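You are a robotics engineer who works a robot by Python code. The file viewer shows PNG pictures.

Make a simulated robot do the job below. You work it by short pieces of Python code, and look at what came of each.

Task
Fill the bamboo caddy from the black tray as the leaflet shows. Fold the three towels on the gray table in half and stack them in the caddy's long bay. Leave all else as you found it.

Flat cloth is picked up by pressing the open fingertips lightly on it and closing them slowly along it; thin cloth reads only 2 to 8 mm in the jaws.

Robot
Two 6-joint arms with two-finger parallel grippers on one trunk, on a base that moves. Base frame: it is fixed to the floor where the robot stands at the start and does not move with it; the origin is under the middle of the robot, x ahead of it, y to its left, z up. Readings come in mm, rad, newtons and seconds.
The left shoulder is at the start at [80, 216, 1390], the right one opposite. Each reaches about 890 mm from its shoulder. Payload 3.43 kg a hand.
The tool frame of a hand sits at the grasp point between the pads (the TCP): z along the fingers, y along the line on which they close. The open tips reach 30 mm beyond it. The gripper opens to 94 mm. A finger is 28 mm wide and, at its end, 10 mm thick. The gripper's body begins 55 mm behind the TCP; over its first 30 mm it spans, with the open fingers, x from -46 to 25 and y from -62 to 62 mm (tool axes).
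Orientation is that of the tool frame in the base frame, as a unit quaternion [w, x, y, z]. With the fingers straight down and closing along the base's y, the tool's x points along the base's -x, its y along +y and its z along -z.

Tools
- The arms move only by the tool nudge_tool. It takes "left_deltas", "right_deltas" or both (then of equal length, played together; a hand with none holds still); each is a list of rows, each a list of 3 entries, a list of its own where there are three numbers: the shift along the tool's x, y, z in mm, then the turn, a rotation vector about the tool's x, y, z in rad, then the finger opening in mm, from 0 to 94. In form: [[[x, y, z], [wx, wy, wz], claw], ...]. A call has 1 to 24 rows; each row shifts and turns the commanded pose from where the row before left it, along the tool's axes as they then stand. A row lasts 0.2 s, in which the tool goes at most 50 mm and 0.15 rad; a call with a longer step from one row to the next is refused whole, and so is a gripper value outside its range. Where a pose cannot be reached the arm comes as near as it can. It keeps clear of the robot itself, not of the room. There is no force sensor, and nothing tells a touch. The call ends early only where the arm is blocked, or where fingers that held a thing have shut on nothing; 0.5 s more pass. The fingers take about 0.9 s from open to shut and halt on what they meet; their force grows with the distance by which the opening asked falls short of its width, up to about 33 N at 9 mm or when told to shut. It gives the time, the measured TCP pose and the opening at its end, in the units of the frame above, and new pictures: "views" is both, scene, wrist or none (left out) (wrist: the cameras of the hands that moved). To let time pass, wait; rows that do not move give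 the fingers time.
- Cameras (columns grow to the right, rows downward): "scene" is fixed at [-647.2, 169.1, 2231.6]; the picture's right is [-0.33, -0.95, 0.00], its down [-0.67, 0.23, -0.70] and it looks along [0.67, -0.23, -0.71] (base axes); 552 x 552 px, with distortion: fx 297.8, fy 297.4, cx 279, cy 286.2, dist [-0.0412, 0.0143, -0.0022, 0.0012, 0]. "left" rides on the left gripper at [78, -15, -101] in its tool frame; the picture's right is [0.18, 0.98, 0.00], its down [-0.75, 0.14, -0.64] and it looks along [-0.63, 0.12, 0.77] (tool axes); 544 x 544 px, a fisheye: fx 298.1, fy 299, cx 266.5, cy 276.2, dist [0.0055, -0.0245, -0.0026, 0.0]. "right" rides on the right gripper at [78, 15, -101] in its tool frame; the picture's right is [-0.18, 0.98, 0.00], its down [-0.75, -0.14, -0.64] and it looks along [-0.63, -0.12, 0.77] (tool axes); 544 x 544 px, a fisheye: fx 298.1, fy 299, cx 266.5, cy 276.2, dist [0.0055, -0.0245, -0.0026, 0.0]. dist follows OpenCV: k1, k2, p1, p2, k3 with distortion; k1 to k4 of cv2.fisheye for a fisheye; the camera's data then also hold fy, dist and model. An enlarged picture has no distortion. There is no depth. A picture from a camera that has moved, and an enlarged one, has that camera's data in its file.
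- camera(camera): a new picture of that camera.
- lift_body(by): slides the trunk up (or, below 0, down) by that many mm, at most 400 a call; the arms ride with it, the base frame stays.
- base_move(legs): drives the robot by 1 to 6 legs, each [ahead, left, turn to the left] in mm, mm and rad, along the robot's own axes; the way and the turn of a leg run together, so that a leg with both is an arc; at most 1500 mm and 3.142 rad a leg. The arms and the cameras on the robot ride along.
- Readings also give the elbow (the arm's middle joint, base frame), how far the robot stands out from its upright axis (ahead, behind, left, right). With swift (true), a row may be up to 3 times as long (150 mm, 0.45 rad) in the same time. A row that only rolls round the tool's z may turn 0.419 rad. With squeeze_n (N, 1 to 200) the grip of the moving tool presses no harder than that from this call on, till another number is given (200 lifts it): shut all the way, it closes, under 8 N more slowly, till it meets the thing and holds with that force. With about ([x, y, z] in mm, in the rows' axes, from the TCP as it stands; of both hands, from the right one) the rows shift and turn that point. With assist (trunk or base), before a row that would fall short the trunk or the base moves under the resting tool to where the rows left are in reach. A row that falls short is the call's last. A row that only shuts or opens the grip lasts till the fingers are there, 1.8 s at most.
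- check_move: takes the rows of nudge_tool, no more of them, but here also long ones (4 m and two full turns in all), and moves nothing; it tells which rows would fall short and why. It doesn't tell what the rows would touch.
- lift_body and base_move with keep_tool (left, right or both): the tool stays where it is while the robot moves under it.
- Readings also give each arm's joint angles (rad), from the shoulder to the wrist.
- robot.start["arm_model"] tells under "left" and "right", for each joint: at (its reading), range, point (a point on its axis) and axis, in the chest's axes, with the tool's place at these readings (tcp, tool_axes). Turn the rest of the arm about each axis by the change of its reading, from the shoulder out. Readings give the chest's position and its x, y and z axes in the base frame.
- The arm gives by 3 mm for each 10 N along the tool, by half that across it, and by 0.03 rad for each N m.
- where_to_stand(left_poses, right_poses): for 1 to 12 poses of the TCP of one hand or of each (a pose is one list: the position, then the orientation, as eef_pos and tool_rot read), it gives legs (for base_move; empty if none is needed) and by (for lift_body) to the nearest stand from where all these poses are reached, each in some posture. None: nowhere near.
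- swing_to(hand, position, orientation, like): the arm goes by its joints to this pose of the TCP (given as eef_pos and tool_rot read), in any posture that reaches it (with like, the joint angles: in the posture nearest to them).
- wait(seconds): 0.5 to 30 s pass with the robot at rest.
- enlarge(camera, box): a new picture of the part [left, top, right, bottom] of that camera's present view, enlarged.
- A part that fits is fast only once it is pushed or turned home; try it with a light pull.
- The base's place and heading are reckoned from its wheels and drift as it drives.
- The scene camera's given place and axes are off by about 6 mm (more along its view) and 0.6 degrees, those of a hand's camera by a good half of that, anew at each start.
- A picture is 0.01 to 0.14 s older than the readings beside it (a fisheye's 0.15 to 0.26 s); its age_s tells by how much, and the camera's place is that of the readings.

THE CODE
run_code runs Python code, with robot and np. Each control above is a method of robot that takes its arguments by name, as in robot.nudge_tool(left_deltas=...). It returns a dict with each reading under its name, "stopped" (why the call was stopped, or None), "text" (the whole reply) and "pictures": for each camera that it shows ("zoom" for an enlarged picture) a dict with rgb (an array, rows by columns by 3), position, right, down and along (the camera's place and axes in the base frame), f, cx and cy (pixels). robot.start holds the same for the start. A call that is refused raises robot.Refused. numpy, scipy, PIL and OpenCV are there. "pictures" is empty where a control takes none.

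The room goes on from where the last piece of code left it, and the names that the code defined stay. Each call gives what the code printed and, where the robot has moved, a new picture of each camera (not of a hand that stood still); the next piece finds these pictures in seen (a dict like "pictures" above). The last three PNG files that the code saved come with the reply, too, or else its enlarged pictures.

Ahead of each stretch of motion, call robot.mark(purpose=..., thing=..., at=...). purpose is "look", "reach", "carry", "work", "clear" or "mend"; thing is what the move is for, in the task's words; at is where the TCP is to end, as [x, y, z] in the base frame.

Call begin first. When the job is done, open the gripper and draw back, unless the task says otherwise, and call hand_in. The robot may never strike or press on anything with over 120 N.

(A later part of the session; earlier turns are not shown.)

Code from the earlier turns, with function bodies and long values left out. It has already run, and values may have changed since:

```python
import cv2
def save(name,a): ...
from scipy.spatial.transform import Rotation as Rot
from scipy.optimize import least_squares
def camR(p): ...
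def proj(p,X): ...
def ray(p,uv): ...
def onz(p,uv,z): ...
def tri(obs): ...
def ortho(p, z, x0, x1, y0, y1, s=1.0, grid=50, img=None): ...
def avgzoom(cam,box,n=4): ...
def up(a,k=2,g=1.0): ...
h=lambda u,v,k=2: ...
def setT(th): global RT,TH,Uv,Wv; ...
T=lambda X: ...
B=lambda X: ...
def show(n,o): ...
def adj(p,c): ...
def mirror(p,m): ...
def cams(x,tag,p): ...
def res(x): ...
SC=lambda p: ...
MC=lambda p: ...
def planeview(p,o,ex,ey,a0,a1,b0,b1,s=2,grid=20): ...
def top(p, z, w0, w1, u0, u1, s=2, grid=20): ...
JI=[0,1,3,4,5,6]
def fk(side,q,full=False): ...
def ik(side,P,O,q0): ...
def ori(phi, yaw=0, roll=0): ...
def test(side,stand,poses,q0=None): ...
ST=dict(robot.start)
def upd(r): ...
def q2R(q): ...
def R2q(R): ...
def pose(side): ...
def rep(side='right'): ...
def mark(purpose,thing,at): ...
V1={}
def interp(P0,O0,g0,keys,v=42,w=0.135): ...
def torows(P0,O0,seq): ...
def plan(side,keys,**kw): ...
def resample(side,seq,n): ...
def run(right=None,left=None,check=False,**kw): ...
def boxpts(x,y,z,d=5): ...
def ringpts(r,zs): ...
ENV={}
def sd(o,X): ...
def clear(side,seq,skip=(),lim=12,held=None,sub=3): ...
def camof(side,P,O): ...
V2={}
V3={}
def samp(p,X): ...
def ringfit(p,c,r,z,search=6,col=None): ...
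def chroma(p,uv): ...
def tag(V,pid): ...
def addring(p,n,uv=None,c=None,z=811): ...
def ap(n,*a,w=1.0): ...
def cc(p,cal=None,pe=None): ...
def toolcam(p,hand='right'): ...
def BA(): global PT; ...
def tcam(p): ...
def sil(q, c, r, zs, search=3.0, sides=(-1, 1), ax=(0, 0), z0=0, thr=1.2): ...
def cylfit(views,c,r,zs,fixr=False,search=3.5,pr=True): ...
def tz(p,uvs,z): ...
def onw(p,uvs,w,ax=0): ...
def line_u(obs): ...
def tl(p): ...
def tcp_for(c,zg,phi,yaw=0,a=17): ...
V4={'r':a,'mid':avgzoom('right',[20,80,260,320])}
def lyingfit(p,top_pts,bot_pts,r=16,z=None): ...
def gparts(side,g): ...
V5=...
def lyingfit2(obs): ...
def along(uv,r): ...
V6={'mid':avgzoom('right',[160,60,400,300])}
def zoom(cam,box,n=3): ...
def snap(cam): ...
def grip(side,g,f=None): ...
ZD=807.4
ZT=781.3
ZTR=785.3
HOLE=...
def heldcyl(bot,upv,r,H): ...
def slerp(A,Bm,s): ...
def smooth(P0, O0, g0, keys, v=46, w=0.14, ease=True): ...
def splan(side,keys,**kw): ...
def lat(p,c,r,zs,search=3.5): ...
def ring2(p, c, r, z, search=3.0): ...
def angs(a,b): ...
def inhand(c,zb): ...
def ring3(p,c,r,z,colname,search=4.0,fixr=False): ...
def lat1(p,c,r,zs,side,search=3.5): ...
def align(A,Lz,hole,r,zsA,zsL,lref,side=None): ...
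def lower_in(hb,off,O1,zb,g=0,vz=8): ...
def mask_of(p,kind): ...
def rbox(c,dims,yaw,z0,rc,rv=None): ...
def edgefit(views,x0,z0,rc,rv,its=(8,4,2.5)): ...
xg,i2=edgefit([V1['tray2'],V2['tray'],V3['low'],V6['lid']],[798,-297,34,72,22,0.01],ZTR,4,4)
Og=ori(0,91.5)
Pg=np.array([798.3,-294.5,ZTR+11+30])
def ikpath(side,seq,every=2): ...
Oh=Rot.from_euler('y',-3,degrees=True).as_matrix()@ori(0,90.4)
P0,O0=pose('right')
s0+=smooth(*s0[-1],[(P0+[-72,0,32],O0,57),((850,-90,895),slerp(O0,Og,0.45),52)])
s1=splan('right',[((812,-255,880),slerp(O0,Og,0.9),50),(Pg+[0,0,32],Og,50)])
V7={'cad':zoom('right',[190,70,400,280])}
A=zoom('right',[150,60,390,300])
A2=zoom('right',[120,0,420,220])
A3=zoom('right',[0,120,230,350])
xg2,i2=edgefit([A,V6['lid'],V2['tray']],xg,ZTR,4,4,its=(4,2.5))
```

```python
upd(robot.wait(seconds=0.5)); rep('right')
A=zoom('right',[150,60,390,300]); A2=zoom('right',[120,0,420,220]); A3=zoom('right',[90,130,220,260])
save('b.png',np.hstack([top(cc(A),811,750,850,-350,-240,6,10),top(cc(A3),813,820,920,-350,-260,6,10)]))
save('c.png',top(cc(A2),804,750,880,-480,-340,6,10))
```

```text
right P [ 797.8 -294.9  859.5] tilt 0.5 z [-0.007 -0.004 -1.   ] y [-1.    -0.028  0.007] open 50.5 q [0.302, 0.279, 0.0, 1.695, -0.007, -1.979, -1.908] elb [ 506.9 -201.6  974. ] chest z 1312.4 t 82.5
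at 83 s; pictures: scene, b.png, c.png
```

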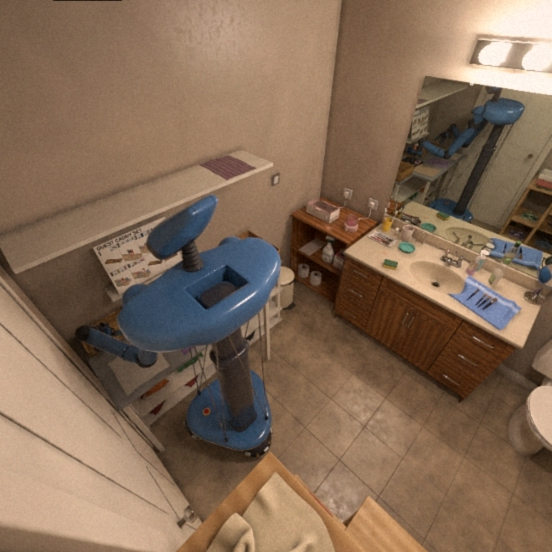

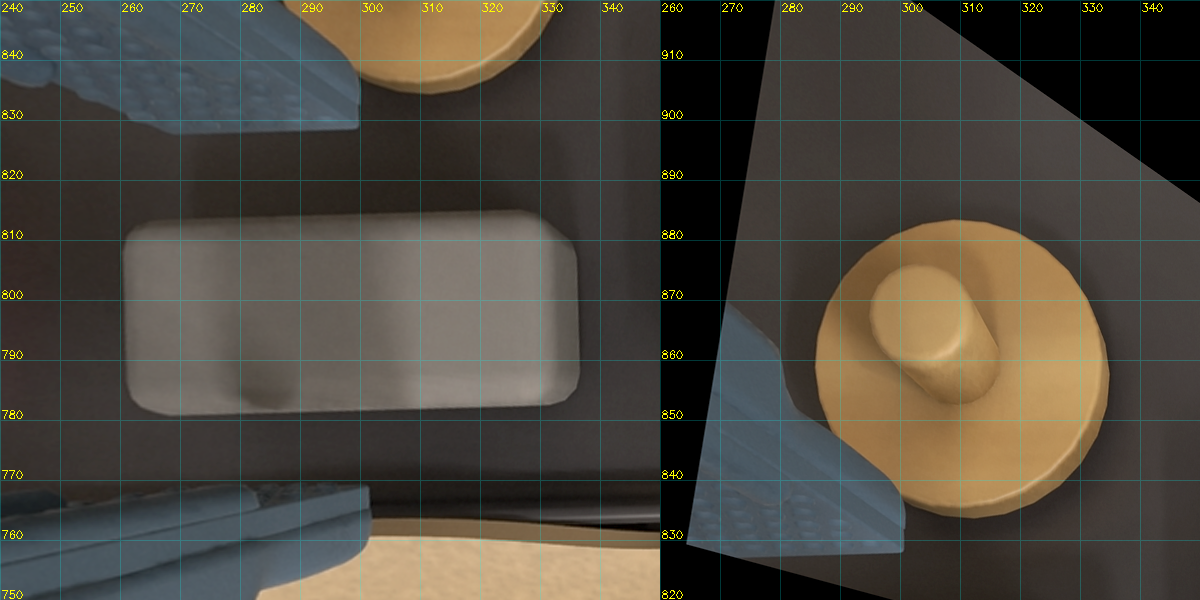

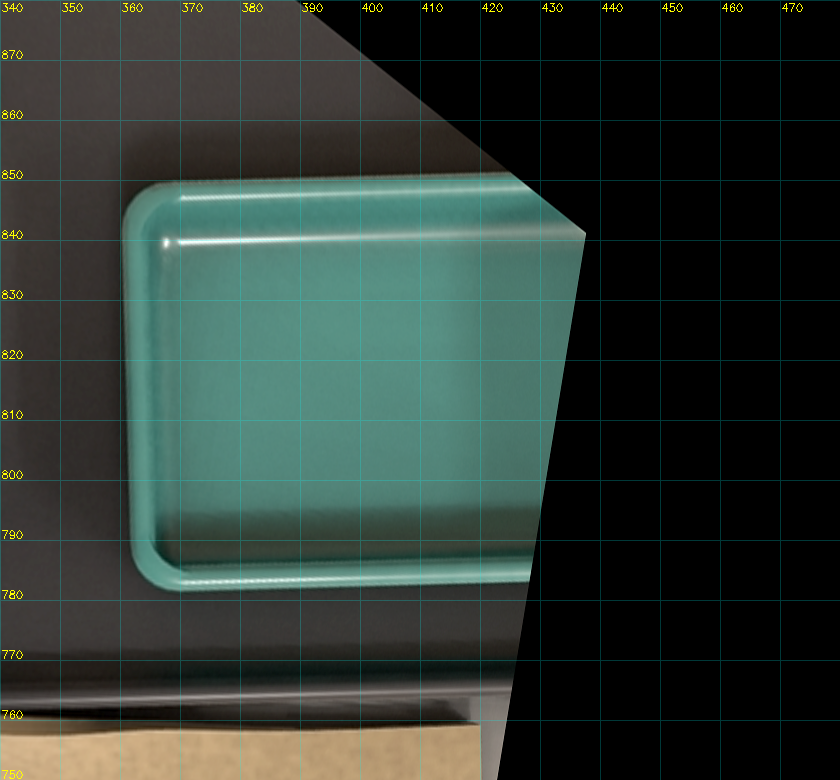

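```python
def hold(seq,n=2): return seq+[seq[-1]]*n
Og=ori(0,91.6); Pg=np.array([798.0,-295.7,ZTR+12+30])
r=run(plan('right',[(Pg,Og,44,14)]))
grip('right',0,16)
hb,hu=inhand((798.0,-295.7),ZTR)
assert 28<ST['right_opening']<36
ENV.pop('gbox')
P0,O0=pose('right')
Oh=Rot.from_euler('y',-2.5,degrees=True).as_matrix()@ori(0,90.4)
REC_G=np.array([901.4,84.0]); Ph=np.r_[REC_G,802]-Oh@hb; print(Ph)
Ot=Rot.from_euler('y',-14,degrees=True).as_matrix()@ori(0,90.4)
hp=boxpts((-36,36),(-16,16),(hb[2]-27,hb[2]))
sr=splan('right',[(P0+[0,0,38],slerp(O0,Ot,0.4),0),((812,-200,878),Ot,0),((835,-40,878),Ot,0),(Ph+[-8,-12,24],Oh,0),(Ph,Oh,0)])
clear('right',sr,lim=16,held=(32,hp)); ikpath('right',sr); print(len(sr),run(sr,check=True))
mark('carry','gray block',Ph)
r=run(hold(sr))
A=zoom('right',[150,60,390,300])
save('a.png',np.hstack([top(cc(A),795.5,860,950,20,150,5,10),top(cc(A),802+26,860,950,20,150,5,10)]))
```

```text
right P [ 798.7 -296.   827.3] tilt 0.3 z [ 0.004 -0.002 -1.   ] y [-1.    -0.028 -0.004] open 44.5 q [0.305, 0.255, 0.0, 1.625, -0.002, -1.876, -1.908] elb [ 498.9 -199.9  971. ] chest z 1312.4 t 83.5
opening 33.2 t 84.8
in hand [-0.5  0.3 42.2]
[899.56293333  83.48156519 844.15872164]
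  clearance: [(4.0, ('held', 'deck.f'), 10.0), (4.8, ('held', 'deck.r'), 11.0), (6.4, ('body', 'ledge'), 9.0), (10.6, ('wrist', 'ledge'), 11.0)]
q min [-0.45  0.16  1.04 -0.06 -1.89 -1.9 ] max [ 0.31  0.65  1.89  0.03 -1.65 -1.13] err 0.0 elbow min z 961
12 every row is in reach
right P [899.4  83.2 843.7] tilt 2.4 z [ 0.042 -0.002 -0.999] y [-0.999 -0.009 -0.042] open 33.2 q [-0.449, 0.649, 0.0, 1.045, -0.019, -1.658, -1.136] elb [ 602.1  -54.6 1046. ] chest z 1312.3 t 88.3
at 88 s; pictures: scene, right, a.png
```

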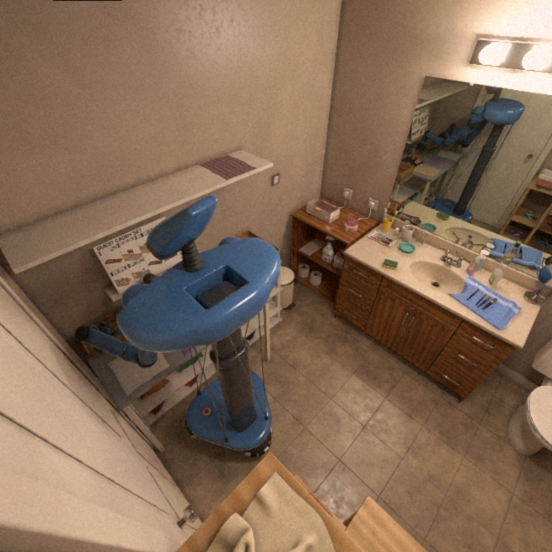

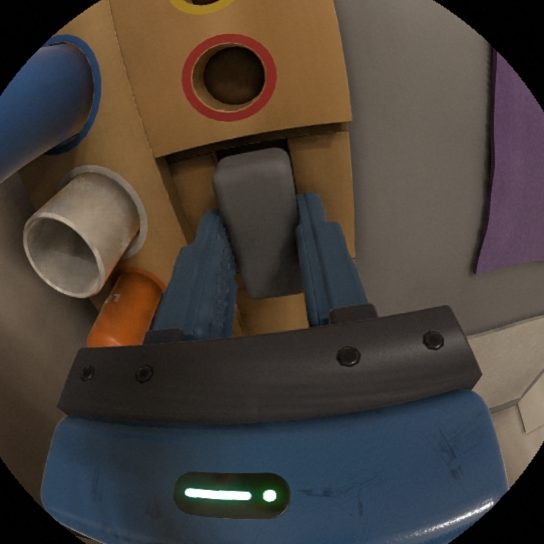

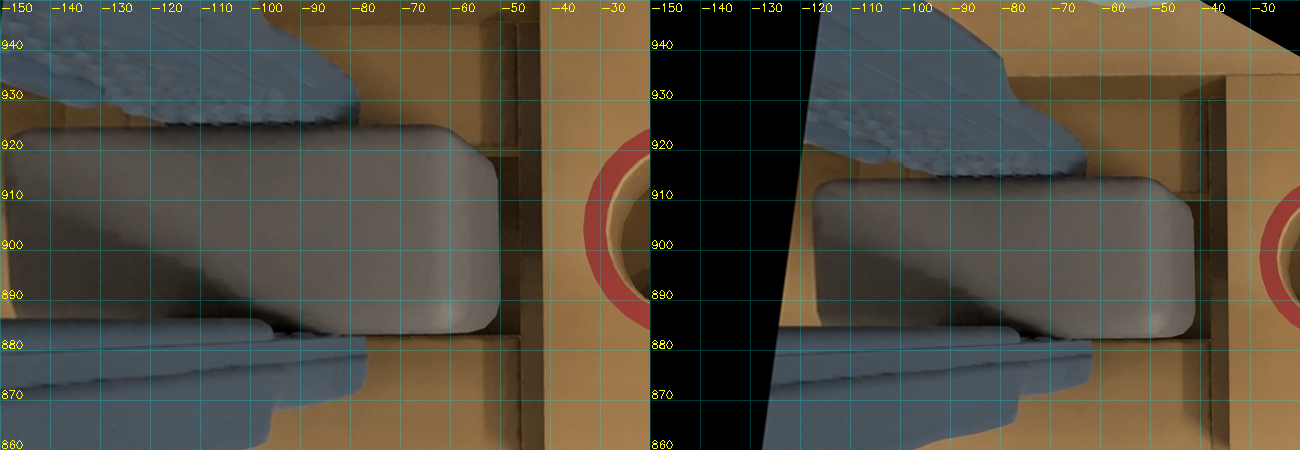

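```python
sr=lower_in(hb,np.array([-1.4,-1.4]),Oh,788.3,vz=6)
r=run(sr)
mark('clear','gray block',[890,84,865])
grip('right',42)
A=zoom('right',[150,60,390,300],1);Lz=zoom('left',[160,160,290,290],1)
save('a.png',np.hstack([up(A['rgb'],1.2,0.8),up(Lz['rgb'],1.2,0.7)]))
```

```text
right P [901.2  84.5 831.9] tilt 2.4 z [ 0.042 -0.002 -0.999] y [-0.999 -0.007 -0.042] open 33.3 q [-0.449, 0.66, 0.0, 0.991, -0.019, -1.614, -1.134] elb [ 603.8  -53.1 1049. ] chest z 1312.4 t 89.2
opening 42.2 t 90.1
at 90 s; pictures: scene, right, a.png
```

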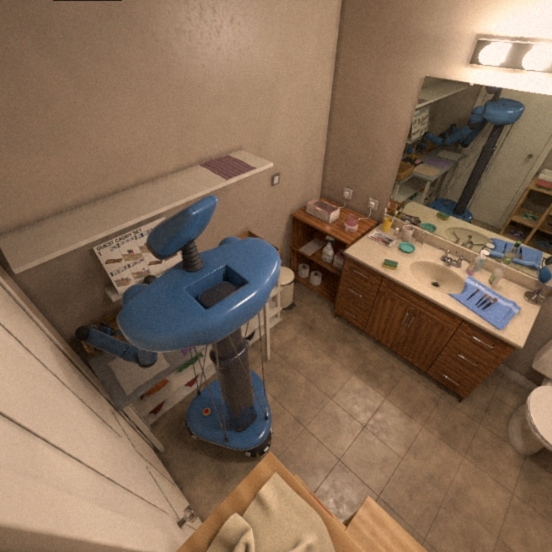

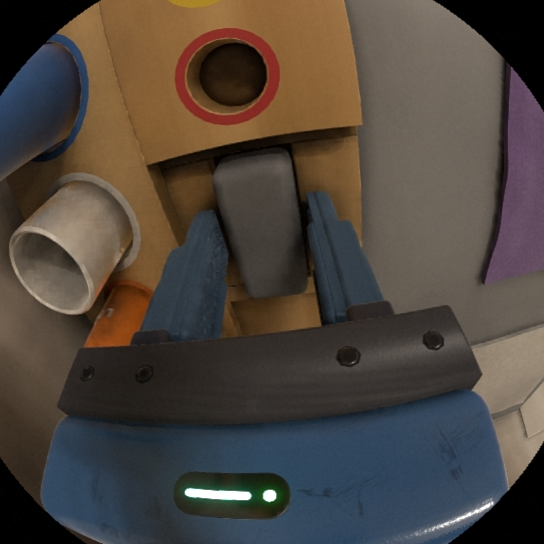

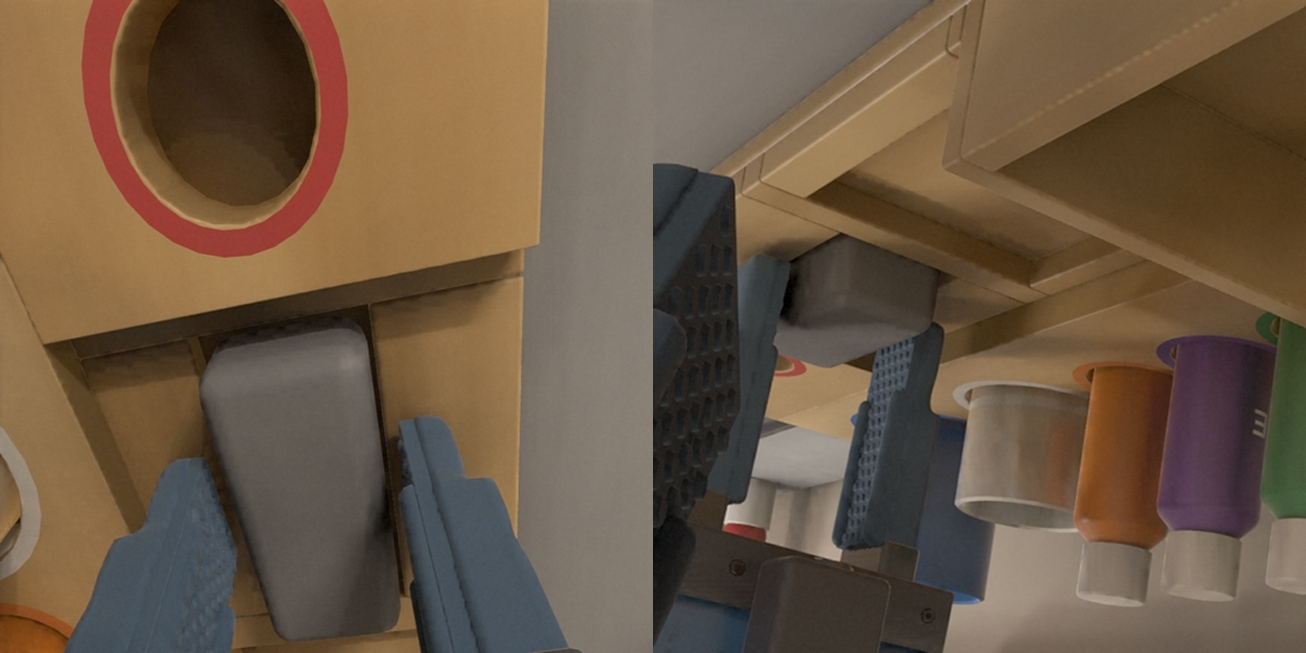

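```python
ENV['gbox']=('box',(885,48,787),(918,121,815))
P0,O0=pose('right')
Og=ori(0,91.4); Pg=np.array([785.0,-408.8,ZTR+9.8+30])
s1=splan('right',[(P0+[-1,0,26],O0,42),((850,10,872),Ot,36),((815,-200,872),Ot,24),((790,-370,865),slerp(Ot,Og,0.7),16),(Pg+[0,0,22],Og,15)])
clear('right',s1,lim=14); ikpath('right',s1); print(len(s1),run(s1,check=True))
mark('reach','soap dish',Pg)
r=run(hold(s1))
A=zoom('right',[110,60,370,320])
save('a.png',top(cc(A),804,750,880,-480,-340,6,10))
```

```text
clearance: [(7.5, ('fing', 'gbox'), 0.0), (12.1, ('fing', 'dish'), 13.0), (14.0, ('body', 'ledge'), 0.7)]
q min [-0.45  0.16  1.11 -0.09 -1.9  -2.14] max [ 0.54  0.63  1.88  0.05 -1.68 -1.14] err 0.0 elbow min z 961
14 every row is in reach
right P [ 783.2 -408.4  844.3] tilt 0.4 z [ 0.004  0.005 -1.   ] y [-1.    -0.019 -0.004] open 15.2 q [0.546, 0.358, 0.0, 1.529, 0.007, -1.887, -2.138] elb [ 515.4 -245.8  986. ] chest z 1312.4 t 93.7
at 94 s; pictures: scene, right, a.png
```

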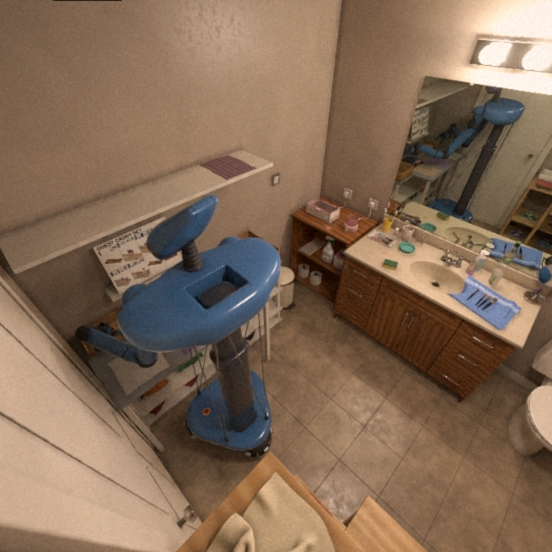

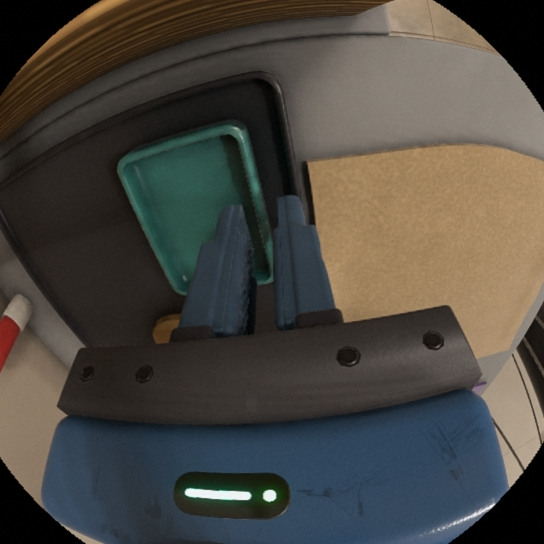

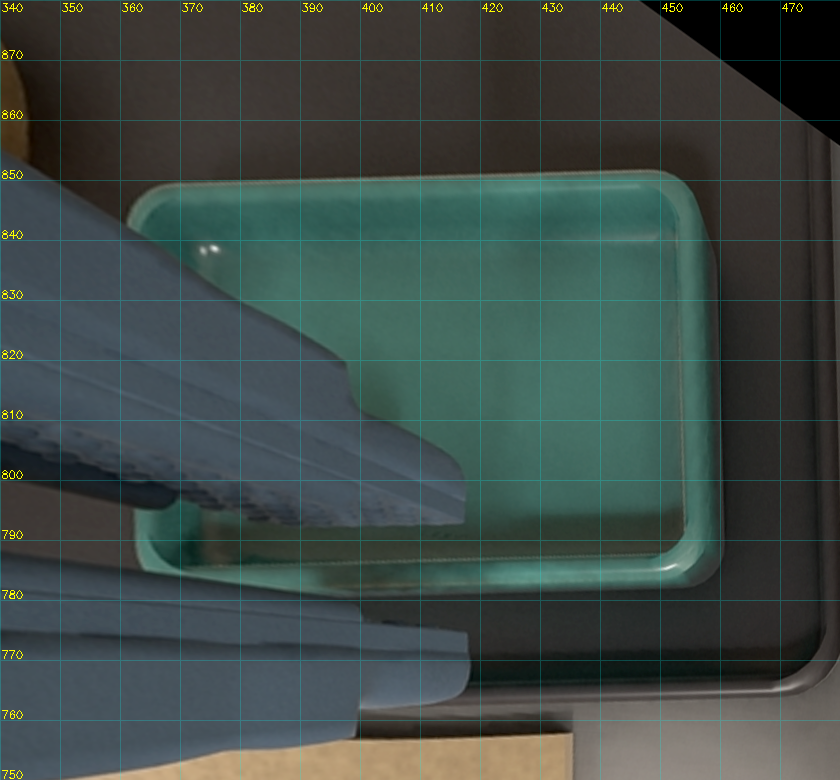

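```python
Og=ori(0,91.5); Pg=np.array([785.0,-409.5,ZTR+9.8+30])
r=run(plan('right',[(Pg,Og,14,8)]))
grip('right',0,28)
P0,O0=pose('right'); hb=O0.T@(np.array([816.7,-409.5,ZTR])-P0); print(hb)
A0=zoom('right',[110,60,370,320])
mark('carry','soap dish',[869,185,828])
r=run(hold(plan('right',[(P0+[0,0,24],O0,0,12)]),1))
A=zoom('right',[110,60,370,320])
save('a.png',np.hstack([A0['rgb'],A['rgb'],cv2.addWeighted(A0['rgb'],.5,A['rgb'],.5,0)]))
```

```text
right P [ 785.1 -409.4  825.1] tilt 0.2 z [-0.003  0.001 -1.   ] y [-1.    -0.028  0.003] open 15.2 q [0.543, 0.356, 0.0, 1.471, -0.002, -1.829, -2.145] elb [ 514.9 -244.5  986. ] chest z 1312.4 t 94.5
opening 3.5 t 95.9
[  1.13219611 -31.29953908  39.51339021]
right P [ 785.8 -409.3  848.8] tilt 0.3 z [-0.004 -0.    -1.   ] y [-1.    -0.028  0.004] open 3.4 q [0.541, 0.37, 0.0, 1.524, -0.003, -1.899, -2.143] elb [ 519.4 -246.7  988. ] chest z 1312.3 t 96.7
at 97 s; pictures: scene, right, a.png
```

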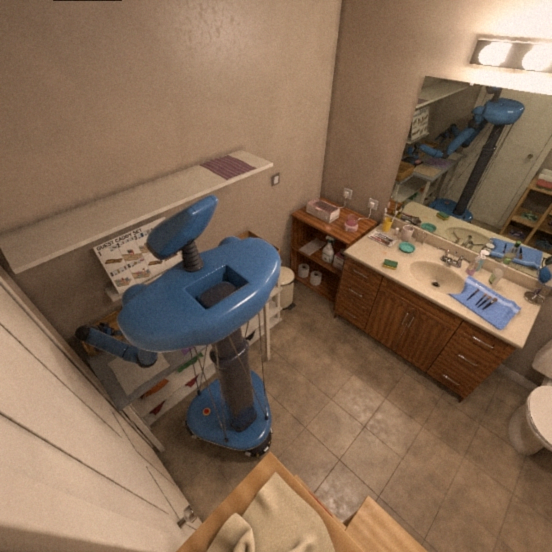

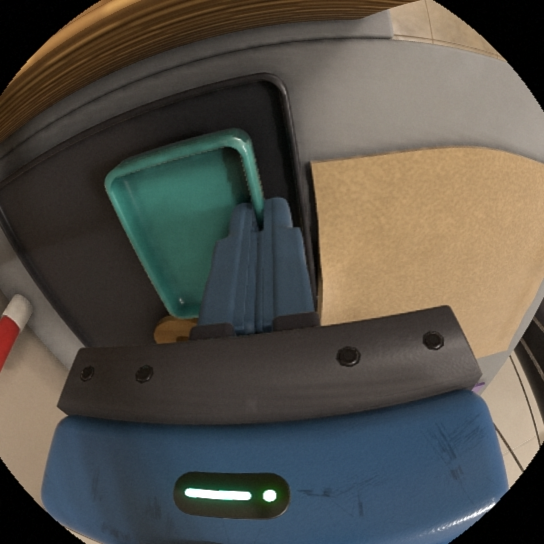

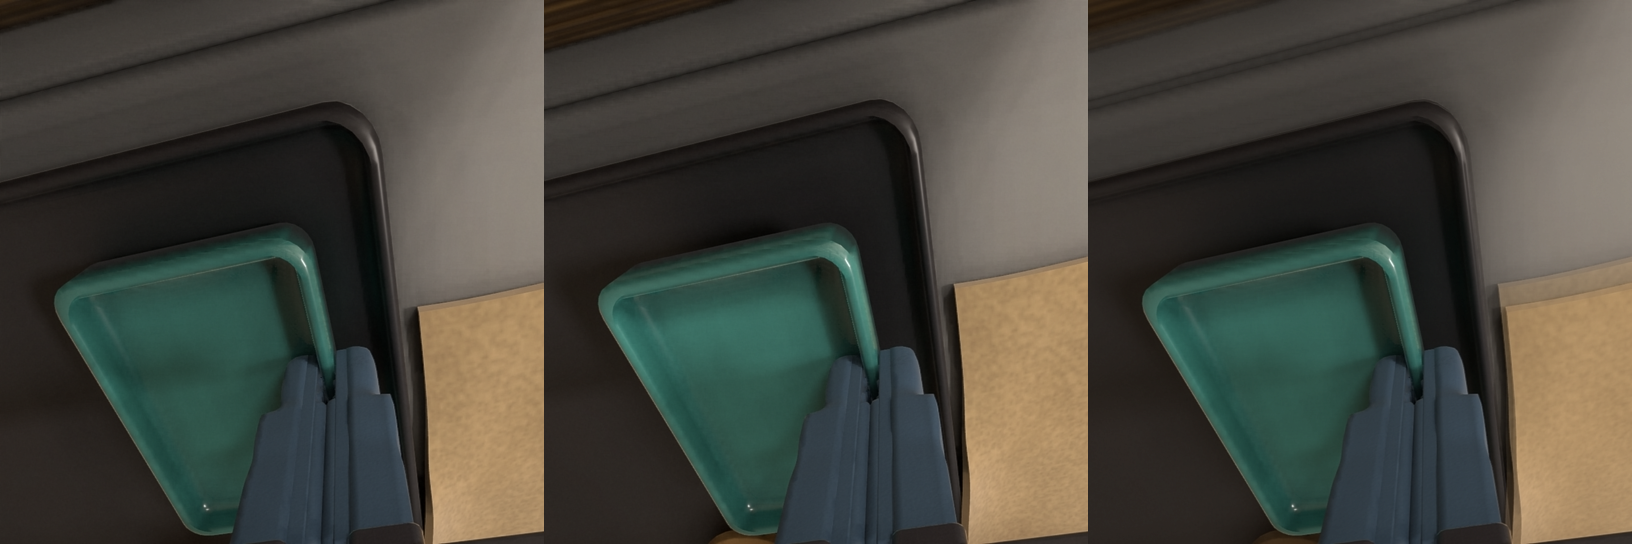

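```python
ENV.pop('dish')
P0,O0=pose('right')
Oh=ori(0,90.4); REC_D=np.array([900.5,185.5]); Ph=np.r_[REC_D,800]-Oh@hb; print(Ph)
hp=boxpts((-47.5,47.5),(-34,34),(-19,0))+hb
sr=splan('right',[((788,-385,868),slerp(O0,Ot,0.5),0),((785,-200,872),Ot,0),((790,-40,872),Ot,0),((835,130,872),slerp(Oh,Ot,0.3),0),(Ph+[-2,-4,16],Oh,0),(Ph,Oh,0)],v=42)
clear('right',sr,lim=16,held=(3.5,hp)); ikpath('right',sr); print(len(sr),run(sr,check=True))
r=run(hold(sr))
A=zoom('right',[90,60,350,320]);Lz=zoom('left',[160,140,300,280])
save('a.png',np.hstack([top(cc(A),795.5,850,955,115,250,5,10),top(cc(A),819,850,955,115,250,5,10)]))
save('b.png',up(Lz['rgb'],1.5,0.7))
```

```text
[869.19331951 186.41365829 839.51339021]
  clearance: [(3.5, ('held', 'deck.r'), 16.0), (4.1, ('held', 'gbox'), 14.3), (7.8, ('held', 'bayR'), 16.0), (9.2, ('held', 'deck'), 16.0), (10.3, ('held', 'bayF'), 16.0), (13.0, ('fing', 'deck.r'), 16.0)]
q min [-0.62  0.07  0.76 -0.08 -1.89 -2.11] max [ 0.53  0.8   1.99  0.07 -1.56 -0.96] err 0.0 elbow min z 954
17 every row is in reach
right P [868.5 186.3 840.8] tilt 0.2 z [ 0.003 -0.001 -1.   ] y [-1.    -0.009 -0.003] open 3.4 q [-0.62, 0.787, 0.0, 0.784, -0.002, -1.567, -0.963] elb [ 608.7    2.4 1083. ] chest z 1312.4 t 100.6
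at 101 s; pictures: scene, right, a.png, b.png
```

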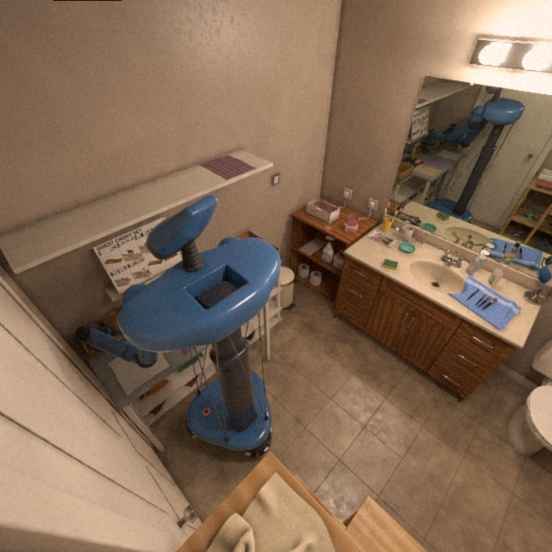

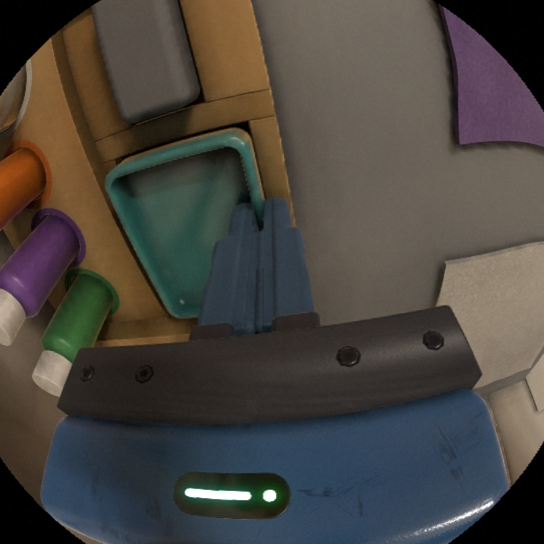

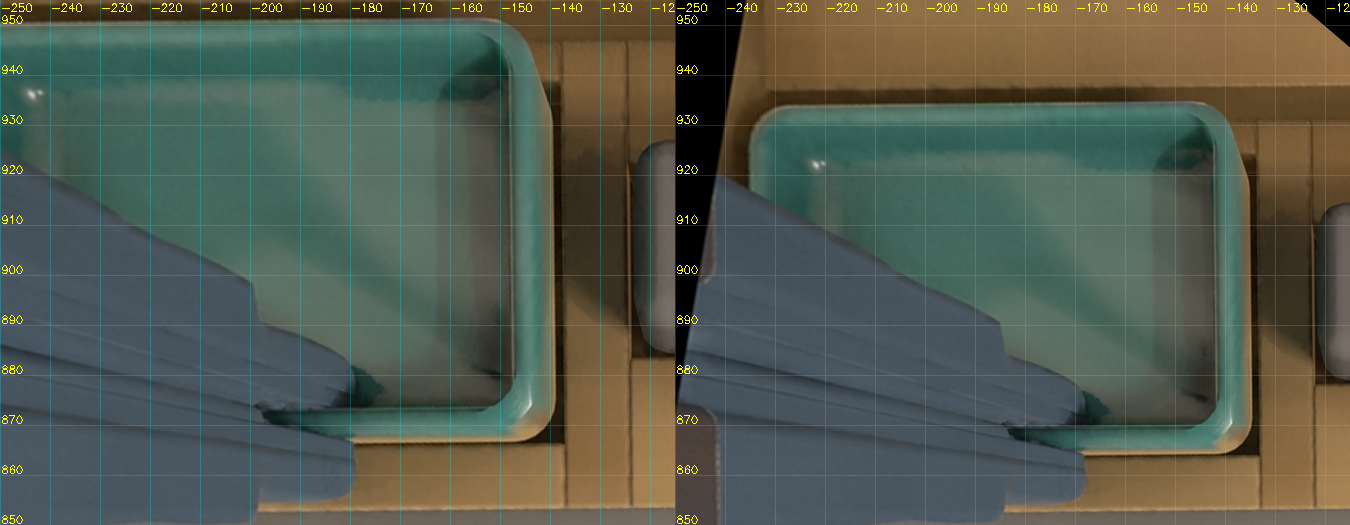

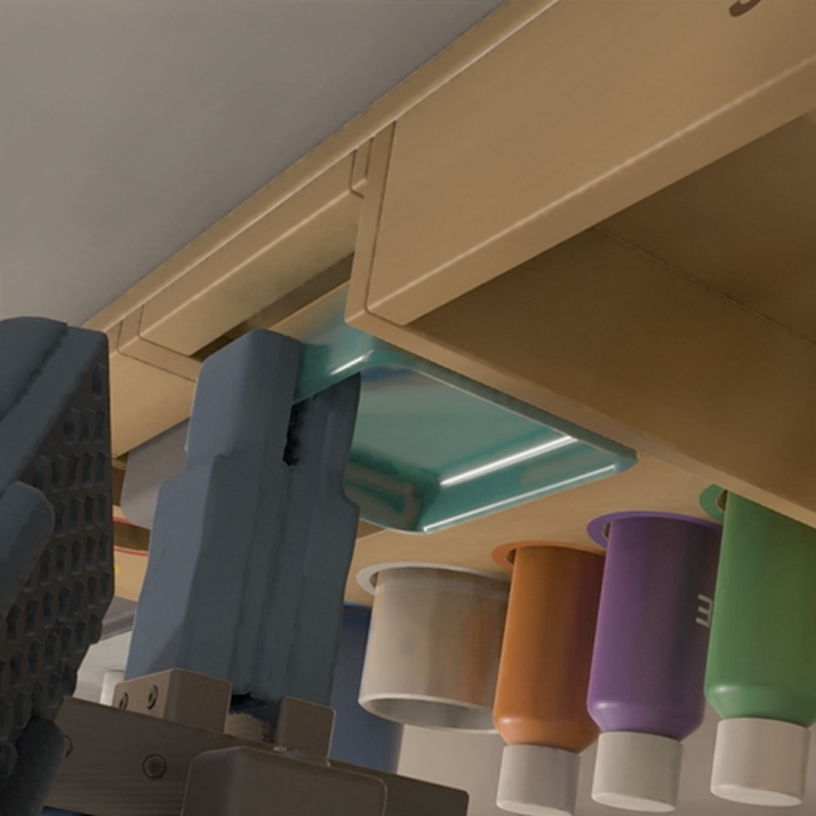

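```python
sr=lower_in(hb,np.array([-1.8,-1.1]),Oh,787.8,vz=5)
print(sr[-1][0])
r=run(hold(sr,1))
A0=zoom('right',[90,60,350,320],1)
save('a.png',np.hstack([top(cc(A0),795.5,850,955,115,250,5,10),A0['rgb'][:525]]))
```

```text
[870.39269232 187.47107967 827.31339021]
right P [870.4 187.8 828.8] tilt 0.2 z [ 0.003 -0.001 -1.   ] y [-1.    -0.009 -0.003] open 3.4 q [-0.621, 0.813, 0.0, 0.696, -0.003, -1.506, -0.963] elb [ 612.7    6.  1090. ] chest z 1312.4 t 101.7
at 102 s; pictures: scene, right, a.png
```

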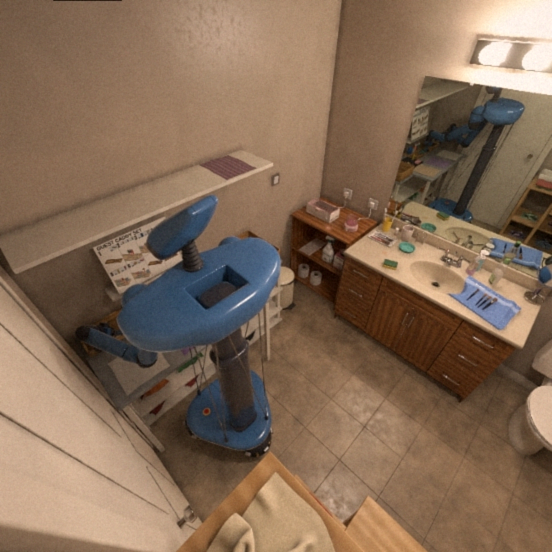

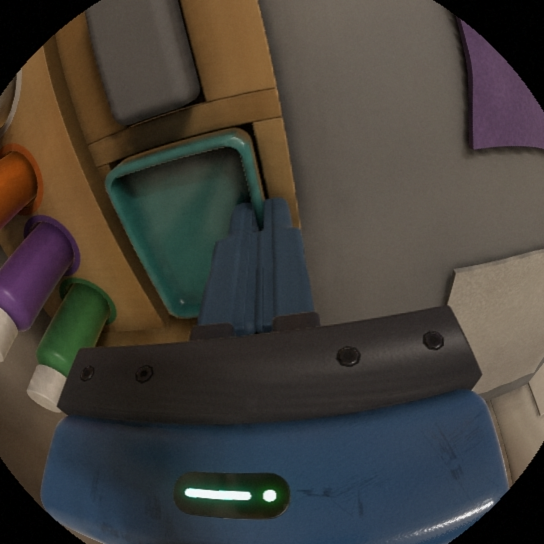

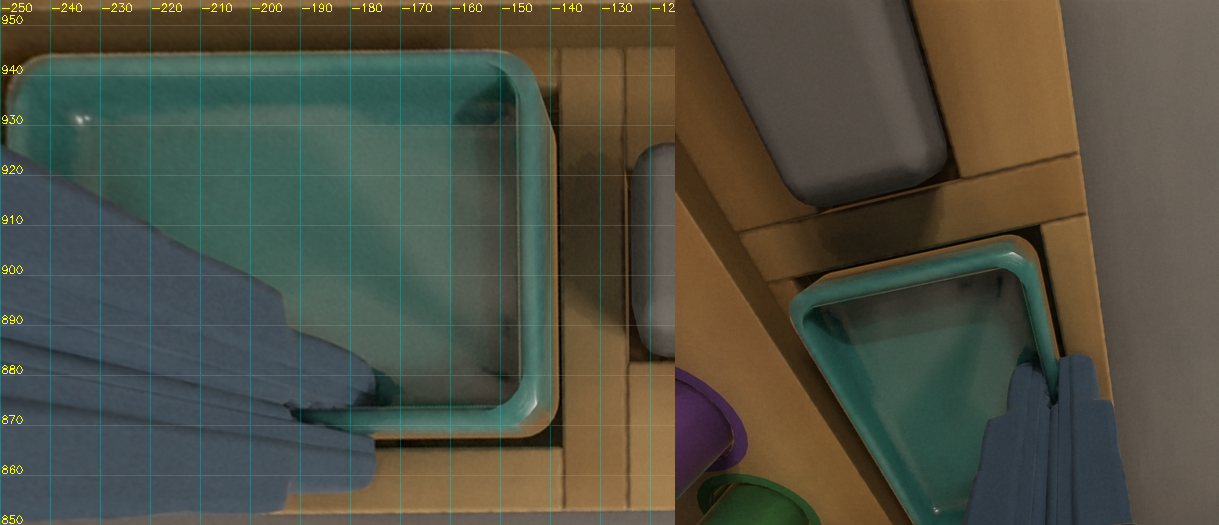

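```python
mark('clear','soap dish',[865,180,860])
grip('right',14)
ENV['dish']=('box',(867.5,139,787),(935.5,235,806.5))
P0,O0=pose('right')
cy=np.array([896.4,-112.6]); Pg,Og=tcp_for(cy,ZTR+44,35,0,17); print(Pg)
s1=splan('right',[(P0+[0,0,30],O0,16),((840,90,885),slerp(O0,Og,0.4),28),((828,-70,885),slerp(O0,Og,0.9),38),(Pg+[-38,0,26],Og,38)])
clear('right',s1+interp(*s1[-1],[(Pg,Og,36)]),lim=14); ikpath('right',s1); print(len(s1),run(s1,check=True))
mark('reach','yellow tube',Pg)
r=run(hold(s1))
A=zoom('right',[170,90,370,290])
la=lat(A,cy,10,np.arange(792,830,3.)); print(la[0],np.round(la[1:],3)); 
cy2,_=cylfit([A,V7['cad'],V3['rt'],V1['tray']],cy,10,np.arange(792,835,3.))
Lz=zoom('left',[160,140,300,280],1);save('b.png',up(Lz['rgb'],1.3,0.7))
```

```text
opening 14.4 t 102.5
[ 886.64920058 -112.6         843.22558475]
  clearance: [(8.0, ('fing', 'yellow'), 15.0), (14.0, ('fing', 'dish'), 0.0)]
q min [-0.61  0.03  0.83 -0.08 -1.72 -0.96] max [-0.14  0.78  1.96  0.02 -1.35  0.13] err 0.0 elbow min z 952
14 every row is in reach
right P [ 847.3 -112.1  869.4] tilt 34.7 z [ 0.569 -0.008 -0.823] y [ 0.004  1.    -0.007] open 36.4 q [-0.145, 0.031, 0.0, 1.929, -0.091, -1.361, 0.134] elb [ 425.5 -154.1  952. ] chest z 1312.4 t 105.9
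[0.09617098 0.99536483] [-1.4100e-01  4.0000e-03  1.0006e+01  2.6000e+01  1.4000e-02]
[ 897.  -112.5] r 10.0 n 120 res 0.1
at 106 s; pictures: scene, right, b.png
```

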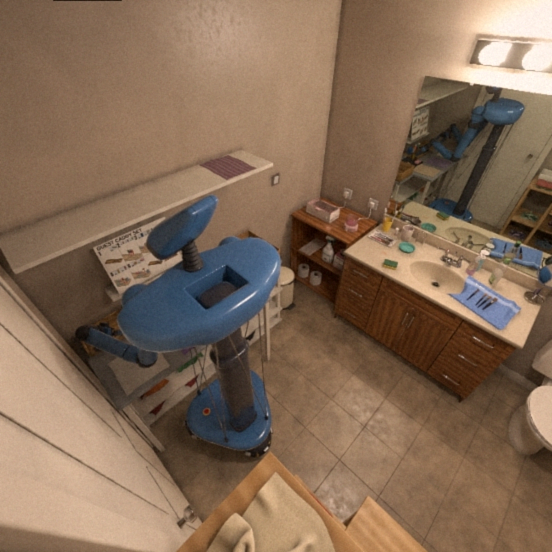

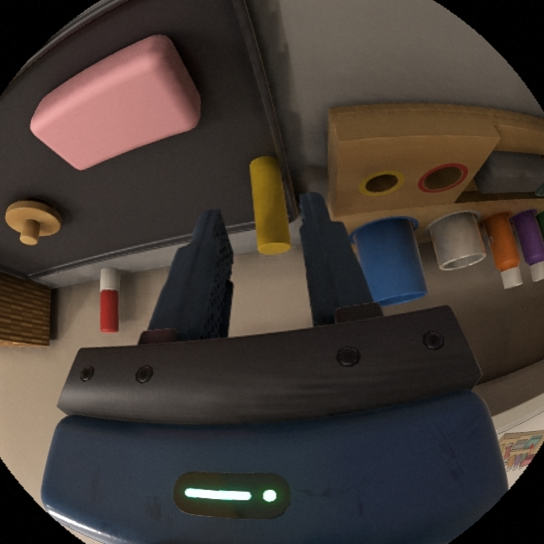

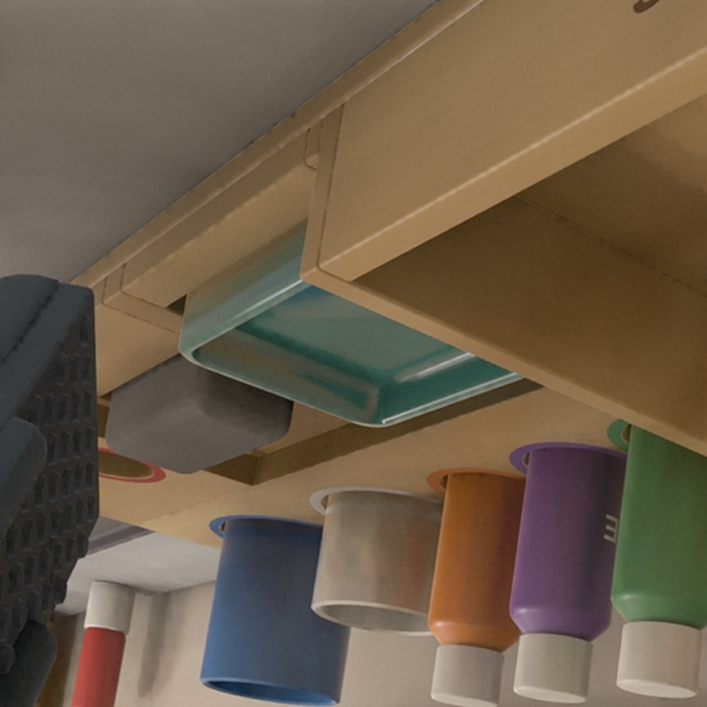

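```python
A2=zoom('right',[340,130,480,230])
print(ring3(A2,HOLE['Y'],16.2,ZD,'hY'),ring3(A2,HOLE['R'],20.1,ZD,'hR'))
cg=np.array([896.8,-112.6]); Pg,Og=tcp_for(cg,ZTR+44,35,0,17)
r=run(plan('right',[(Pg+[-10,0,6],Og,34,25),(Pg,Og,34,10)]))
grip('right',0,14)
hb,hu=inhand(cg,ZTR)
assert 16<ST['right_opening']<23
ENV.pop('yellow')
P0,O0=pose('right')
HOLE['Y']=np.array([903.7,-36.6])
Oh=ori(35,0); Ph=np.r_[HOLE['Y'],ZD+5]-Oh@hb; print(Ph)
sr=splan('right',[(P0+[0,0,42],O0,0),(Ph+[0,-8,16],Oh,0),(Ph,Oh,0)],v=28)
clear('right',sr,lim=16,held=(20,heldcyl(hb,hu,10,60))); print(len(sr),run(sr,check=True))
mark('carry','yellow tube',Ph)
r=run(hold(sr))
A=zoom('right',[200,100,320,220])
fa=ring3(A,HOLE['Y'],16.2,ZD,'hY'); la=lat(A,HOLE['Y'],10,np.arange(817,836,1.)); print(fa,la)
save('a.png',up(A['rgb'],2,0.8))
```

```text
(array([902.70075694, -37.05457169]), np.float64(16.025641894931486), 90, np.float64(0.0469746667466211)) (array([901.86606804,  10.47966002]), np.float64(19.829707363205138), 90, np.float64(0.10173038336130702))
right P [ 887.3 -112.2  843.7] tilt 35.4 z [ 0.58   0.003 -0.815] y [0.003 1.    0.006] open 33.4 q [-0.126, 0.115, 0.0, 1.742, -0.072, -1.244, 0.129] elb [ 455.9 -151.1  957. ] chest z 1312.4 t 107.1
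opening 19.1 t 108.4
in hand [26.5 -0.2 53.1]
[894.96223855 -36.6        871.06698256]
  clearance: [(4.6, ('held', 'deck.f'), 5.0), (6.5, ('held', 'tray.l'), 0.0), (13.2, ('held', 'tray'), 0.0)]
6 every row is in reach
right P [894.6 -36.  870.4] tilt 35.0 z [ 0.573  0.    -0.819] y [-0.004  1.    -0.003] open 19.1 q [-0.307, 0.197, 0.0, 1.724, -0.176, -1.335, 0.288] elb [ 479.8 -129.4  964. ] chest z 1312.4 t 110.2
(array([903.49794881, -36.61130559]), np.float64(16.158911594361484), 72, np.float64(0.0501378599796638)) (array([0.11913756, 0.99287776]), np.float64(-0.438483515323554), np.float64(0.007847509531490372), np.float64(9.886052904812383), 38, np.float64(0.021156142818619807))
at 110 s; pictures: scene, right, a.png
```

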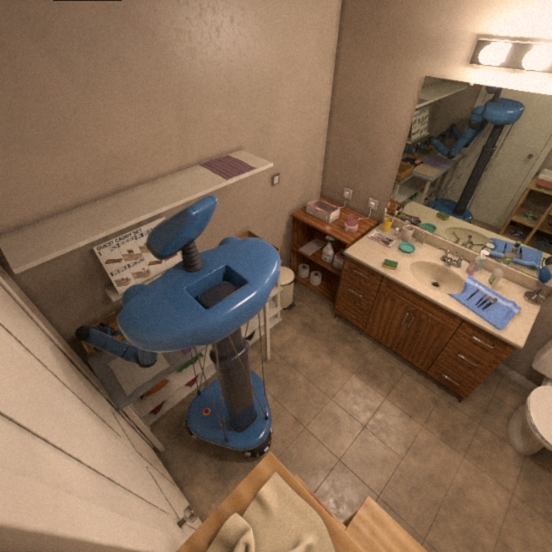

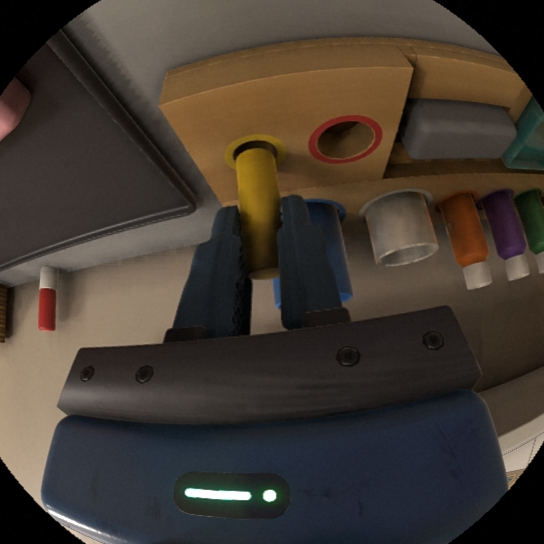

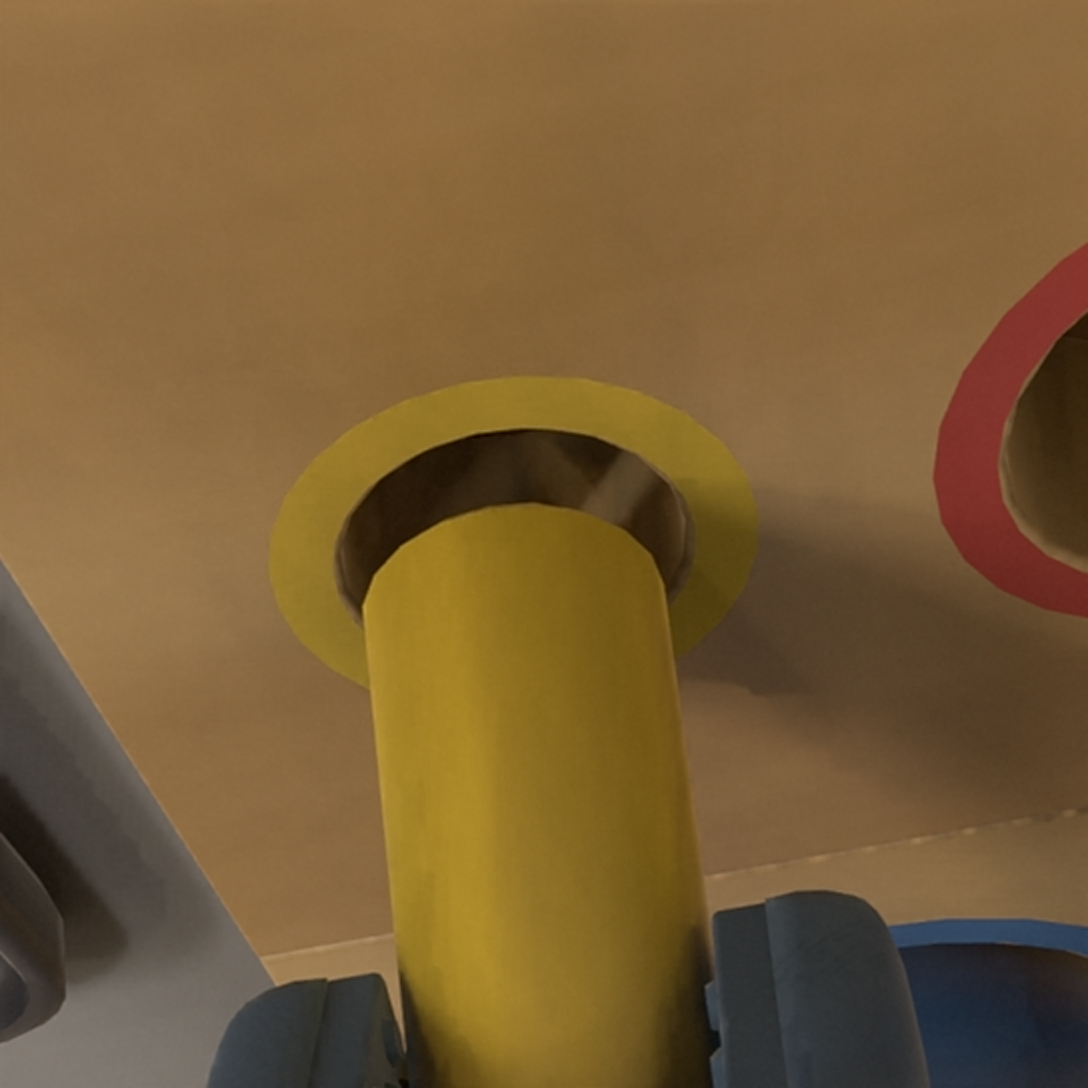

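```python
P0,O0=pose('right'); b=P0+O0@hb; print(b)
def arcfit(p,uvs,z,r):
    X=tz(p,uvs,z)[:,:2]; s=least_squares(lambda c:np.linalg.norm(X-c,axis=1)-r,X.mean(0)+[r/2,0]); return np.round(s.x,2),np.round(s.fun,2)
print(arcfit(A,[(372,577),(402,544),(446,519),(490,506),(535,503),(580,511),(622,527),(652,553)],b[2],10))
print(arcfit(A,[(336,560),(352,508),(410,460),(480,434),(540,429),(600,438),(660,472),(692,530)],ZD,12.1))
```

```text
[903.26911292 -36.10993457 811.72928033]
(array([902.74, -36.85]), array([ 0.02, -0.01, -0.05,  0.05,  0.05, -0.09,  0.01,  0.03]))
(array([903.67, -36.6 ]), array([-0.22,  0.06, -0.06, -0.03,  0.08,  0.09, -0.07, -0.2 ]))
at 110 s; pictures: none, as the robot has not moved
```

```python
sr=lower_in(hb,np.array([-0.6,-0.3]),Oh,788.0)
r=run(sr)
mark('clear','yellow tube',[855,-36,875])
A=zoom('right',[200,100,320,220],1)
grip('right',34)
A1=zoom('right',[200,100,320,220],1)
save('a.png',np.hstack([A['rgb'],A1['rgb']]))
```

```text
right P [894.6 -36.  848. ] tilt 35.3 z [ 0.578 -0.006 -0.816] y [ 0.006  1.    -0.003] open 19.1 q [-0.311, 0.185, 0.0, 1.667, -0.188, -1.264, 0.314] elb [ 476.2 -129.9  963. ] chest z 1312.4 t 111.4
opening 34.1 t 111.9
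at 112 s; pictures: scene, right, a.png
```

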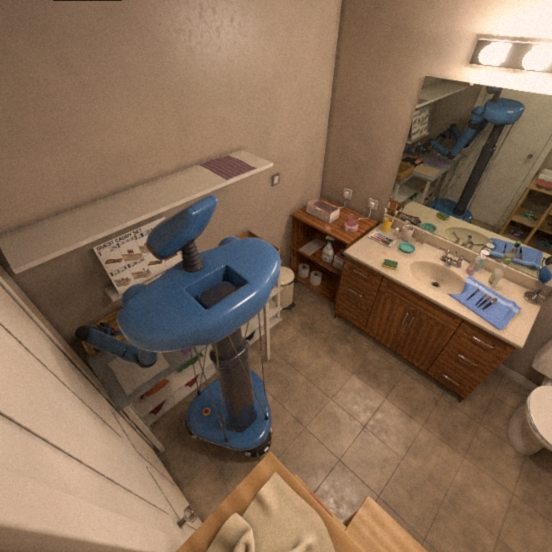

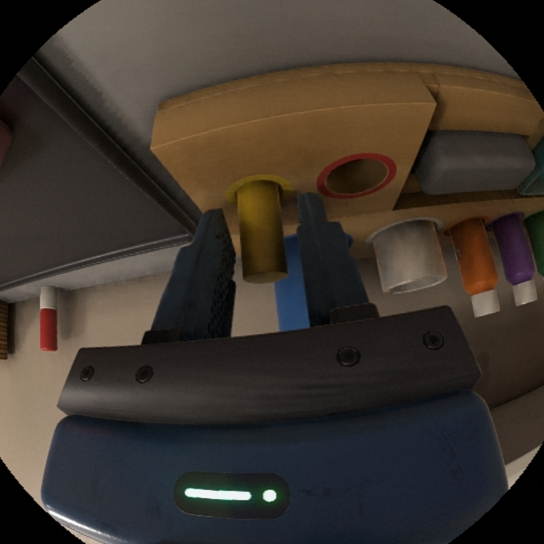

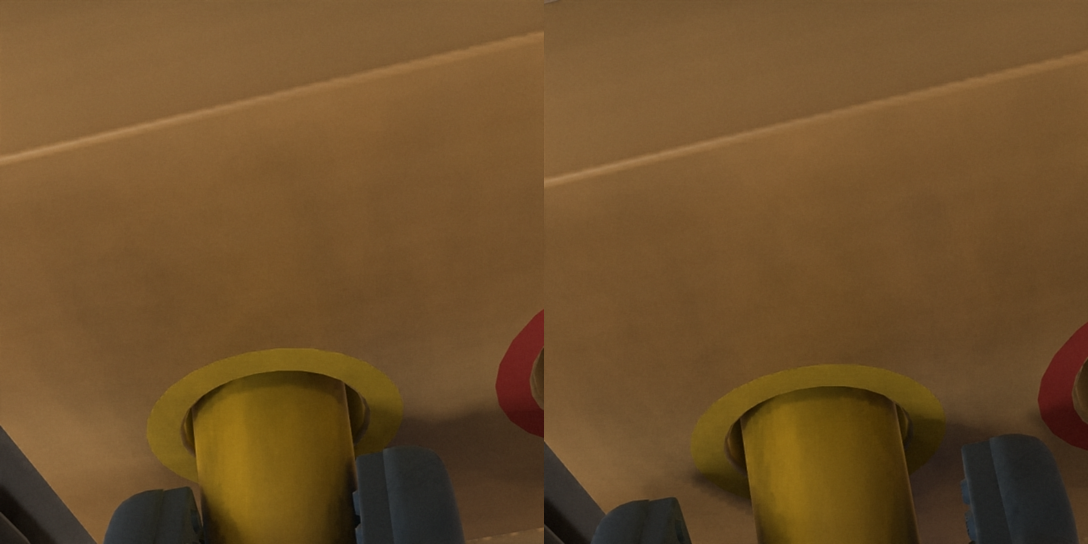

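```python
ENV['yellow']=('cyl',tuple(HOLE['Y']),10,787,848); ENV['red']=('cyl',(1047.2,-352.9),13.7,ZT,864)
P0,O0=pose('right')
cr=np.array([1047.3,-353.0]); Pg,Og=tcp_for(cr,ZT+54,42,0,19); print(Pg)
s1=splan('right',[(P0+[-38,0,42],O0,36),((868,-170,895),ori(38),42),((935,-335,888),Og,46),(Pg+[-50,0,26],Og,46)])
clear('right',s1+interp(*s1[-1],[(Pg,Og,42)]),lim=14); ikpath('right',s1+[(Pg,Og,0)]); print(len(s1),run(s1,check=True))
mark('reach','red tube',Pg)
r=run(hold(s1))
A=zoom('right',[170,90,370,290])
la=lat(A,cr,12.7,np.arange(815,845,2.)); print(la[0],np.round(la[1:],3)); 
cr2,_=cylfit([A,V6['back'],V5['back'],V4['red']],cr,12.7,np.arange(815,850,3.))
save('a.png',up(A['rgb'],1.3,0.8))
```

```text
[1034.58651848 -353.          849.41975168]
  clearance: [(4.7, ('fing', 'yellow'), 0.3), (4.9, ('fing', 'wall'), 12.0), (7.2, ('fing', 'red'), 12.0)]
q min [-0.32  0.08  0.98 -0.18 -1.39 -0.46] max [ 0.38  0.6   1.93  0.3  -0.9   0.31] err 0.0 elbow min z 954
11 every row is in reach
right P [ 985.4 -352.8  877.2] tilt 42.2 z [ 0.672 -0.001 -0.741] y [-0.005  1.    -0.006] open 46.1 q [0.382, 0.443, 0.0, 1.332, 0.286, -1.093, -0.433] elb [ 551.9 -232.5 1001. ] chest z 1312.4 t 115.4
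[0.08149406 0.99667383] [-8.9000e-02  2.0000e-03  1.2635e+01  3.0000e+01  4.7000e-02]
[1049.3 -353.3] r 12.82 n 96 res 0.21
at 115 s; pictures: scene, right, a.png
```

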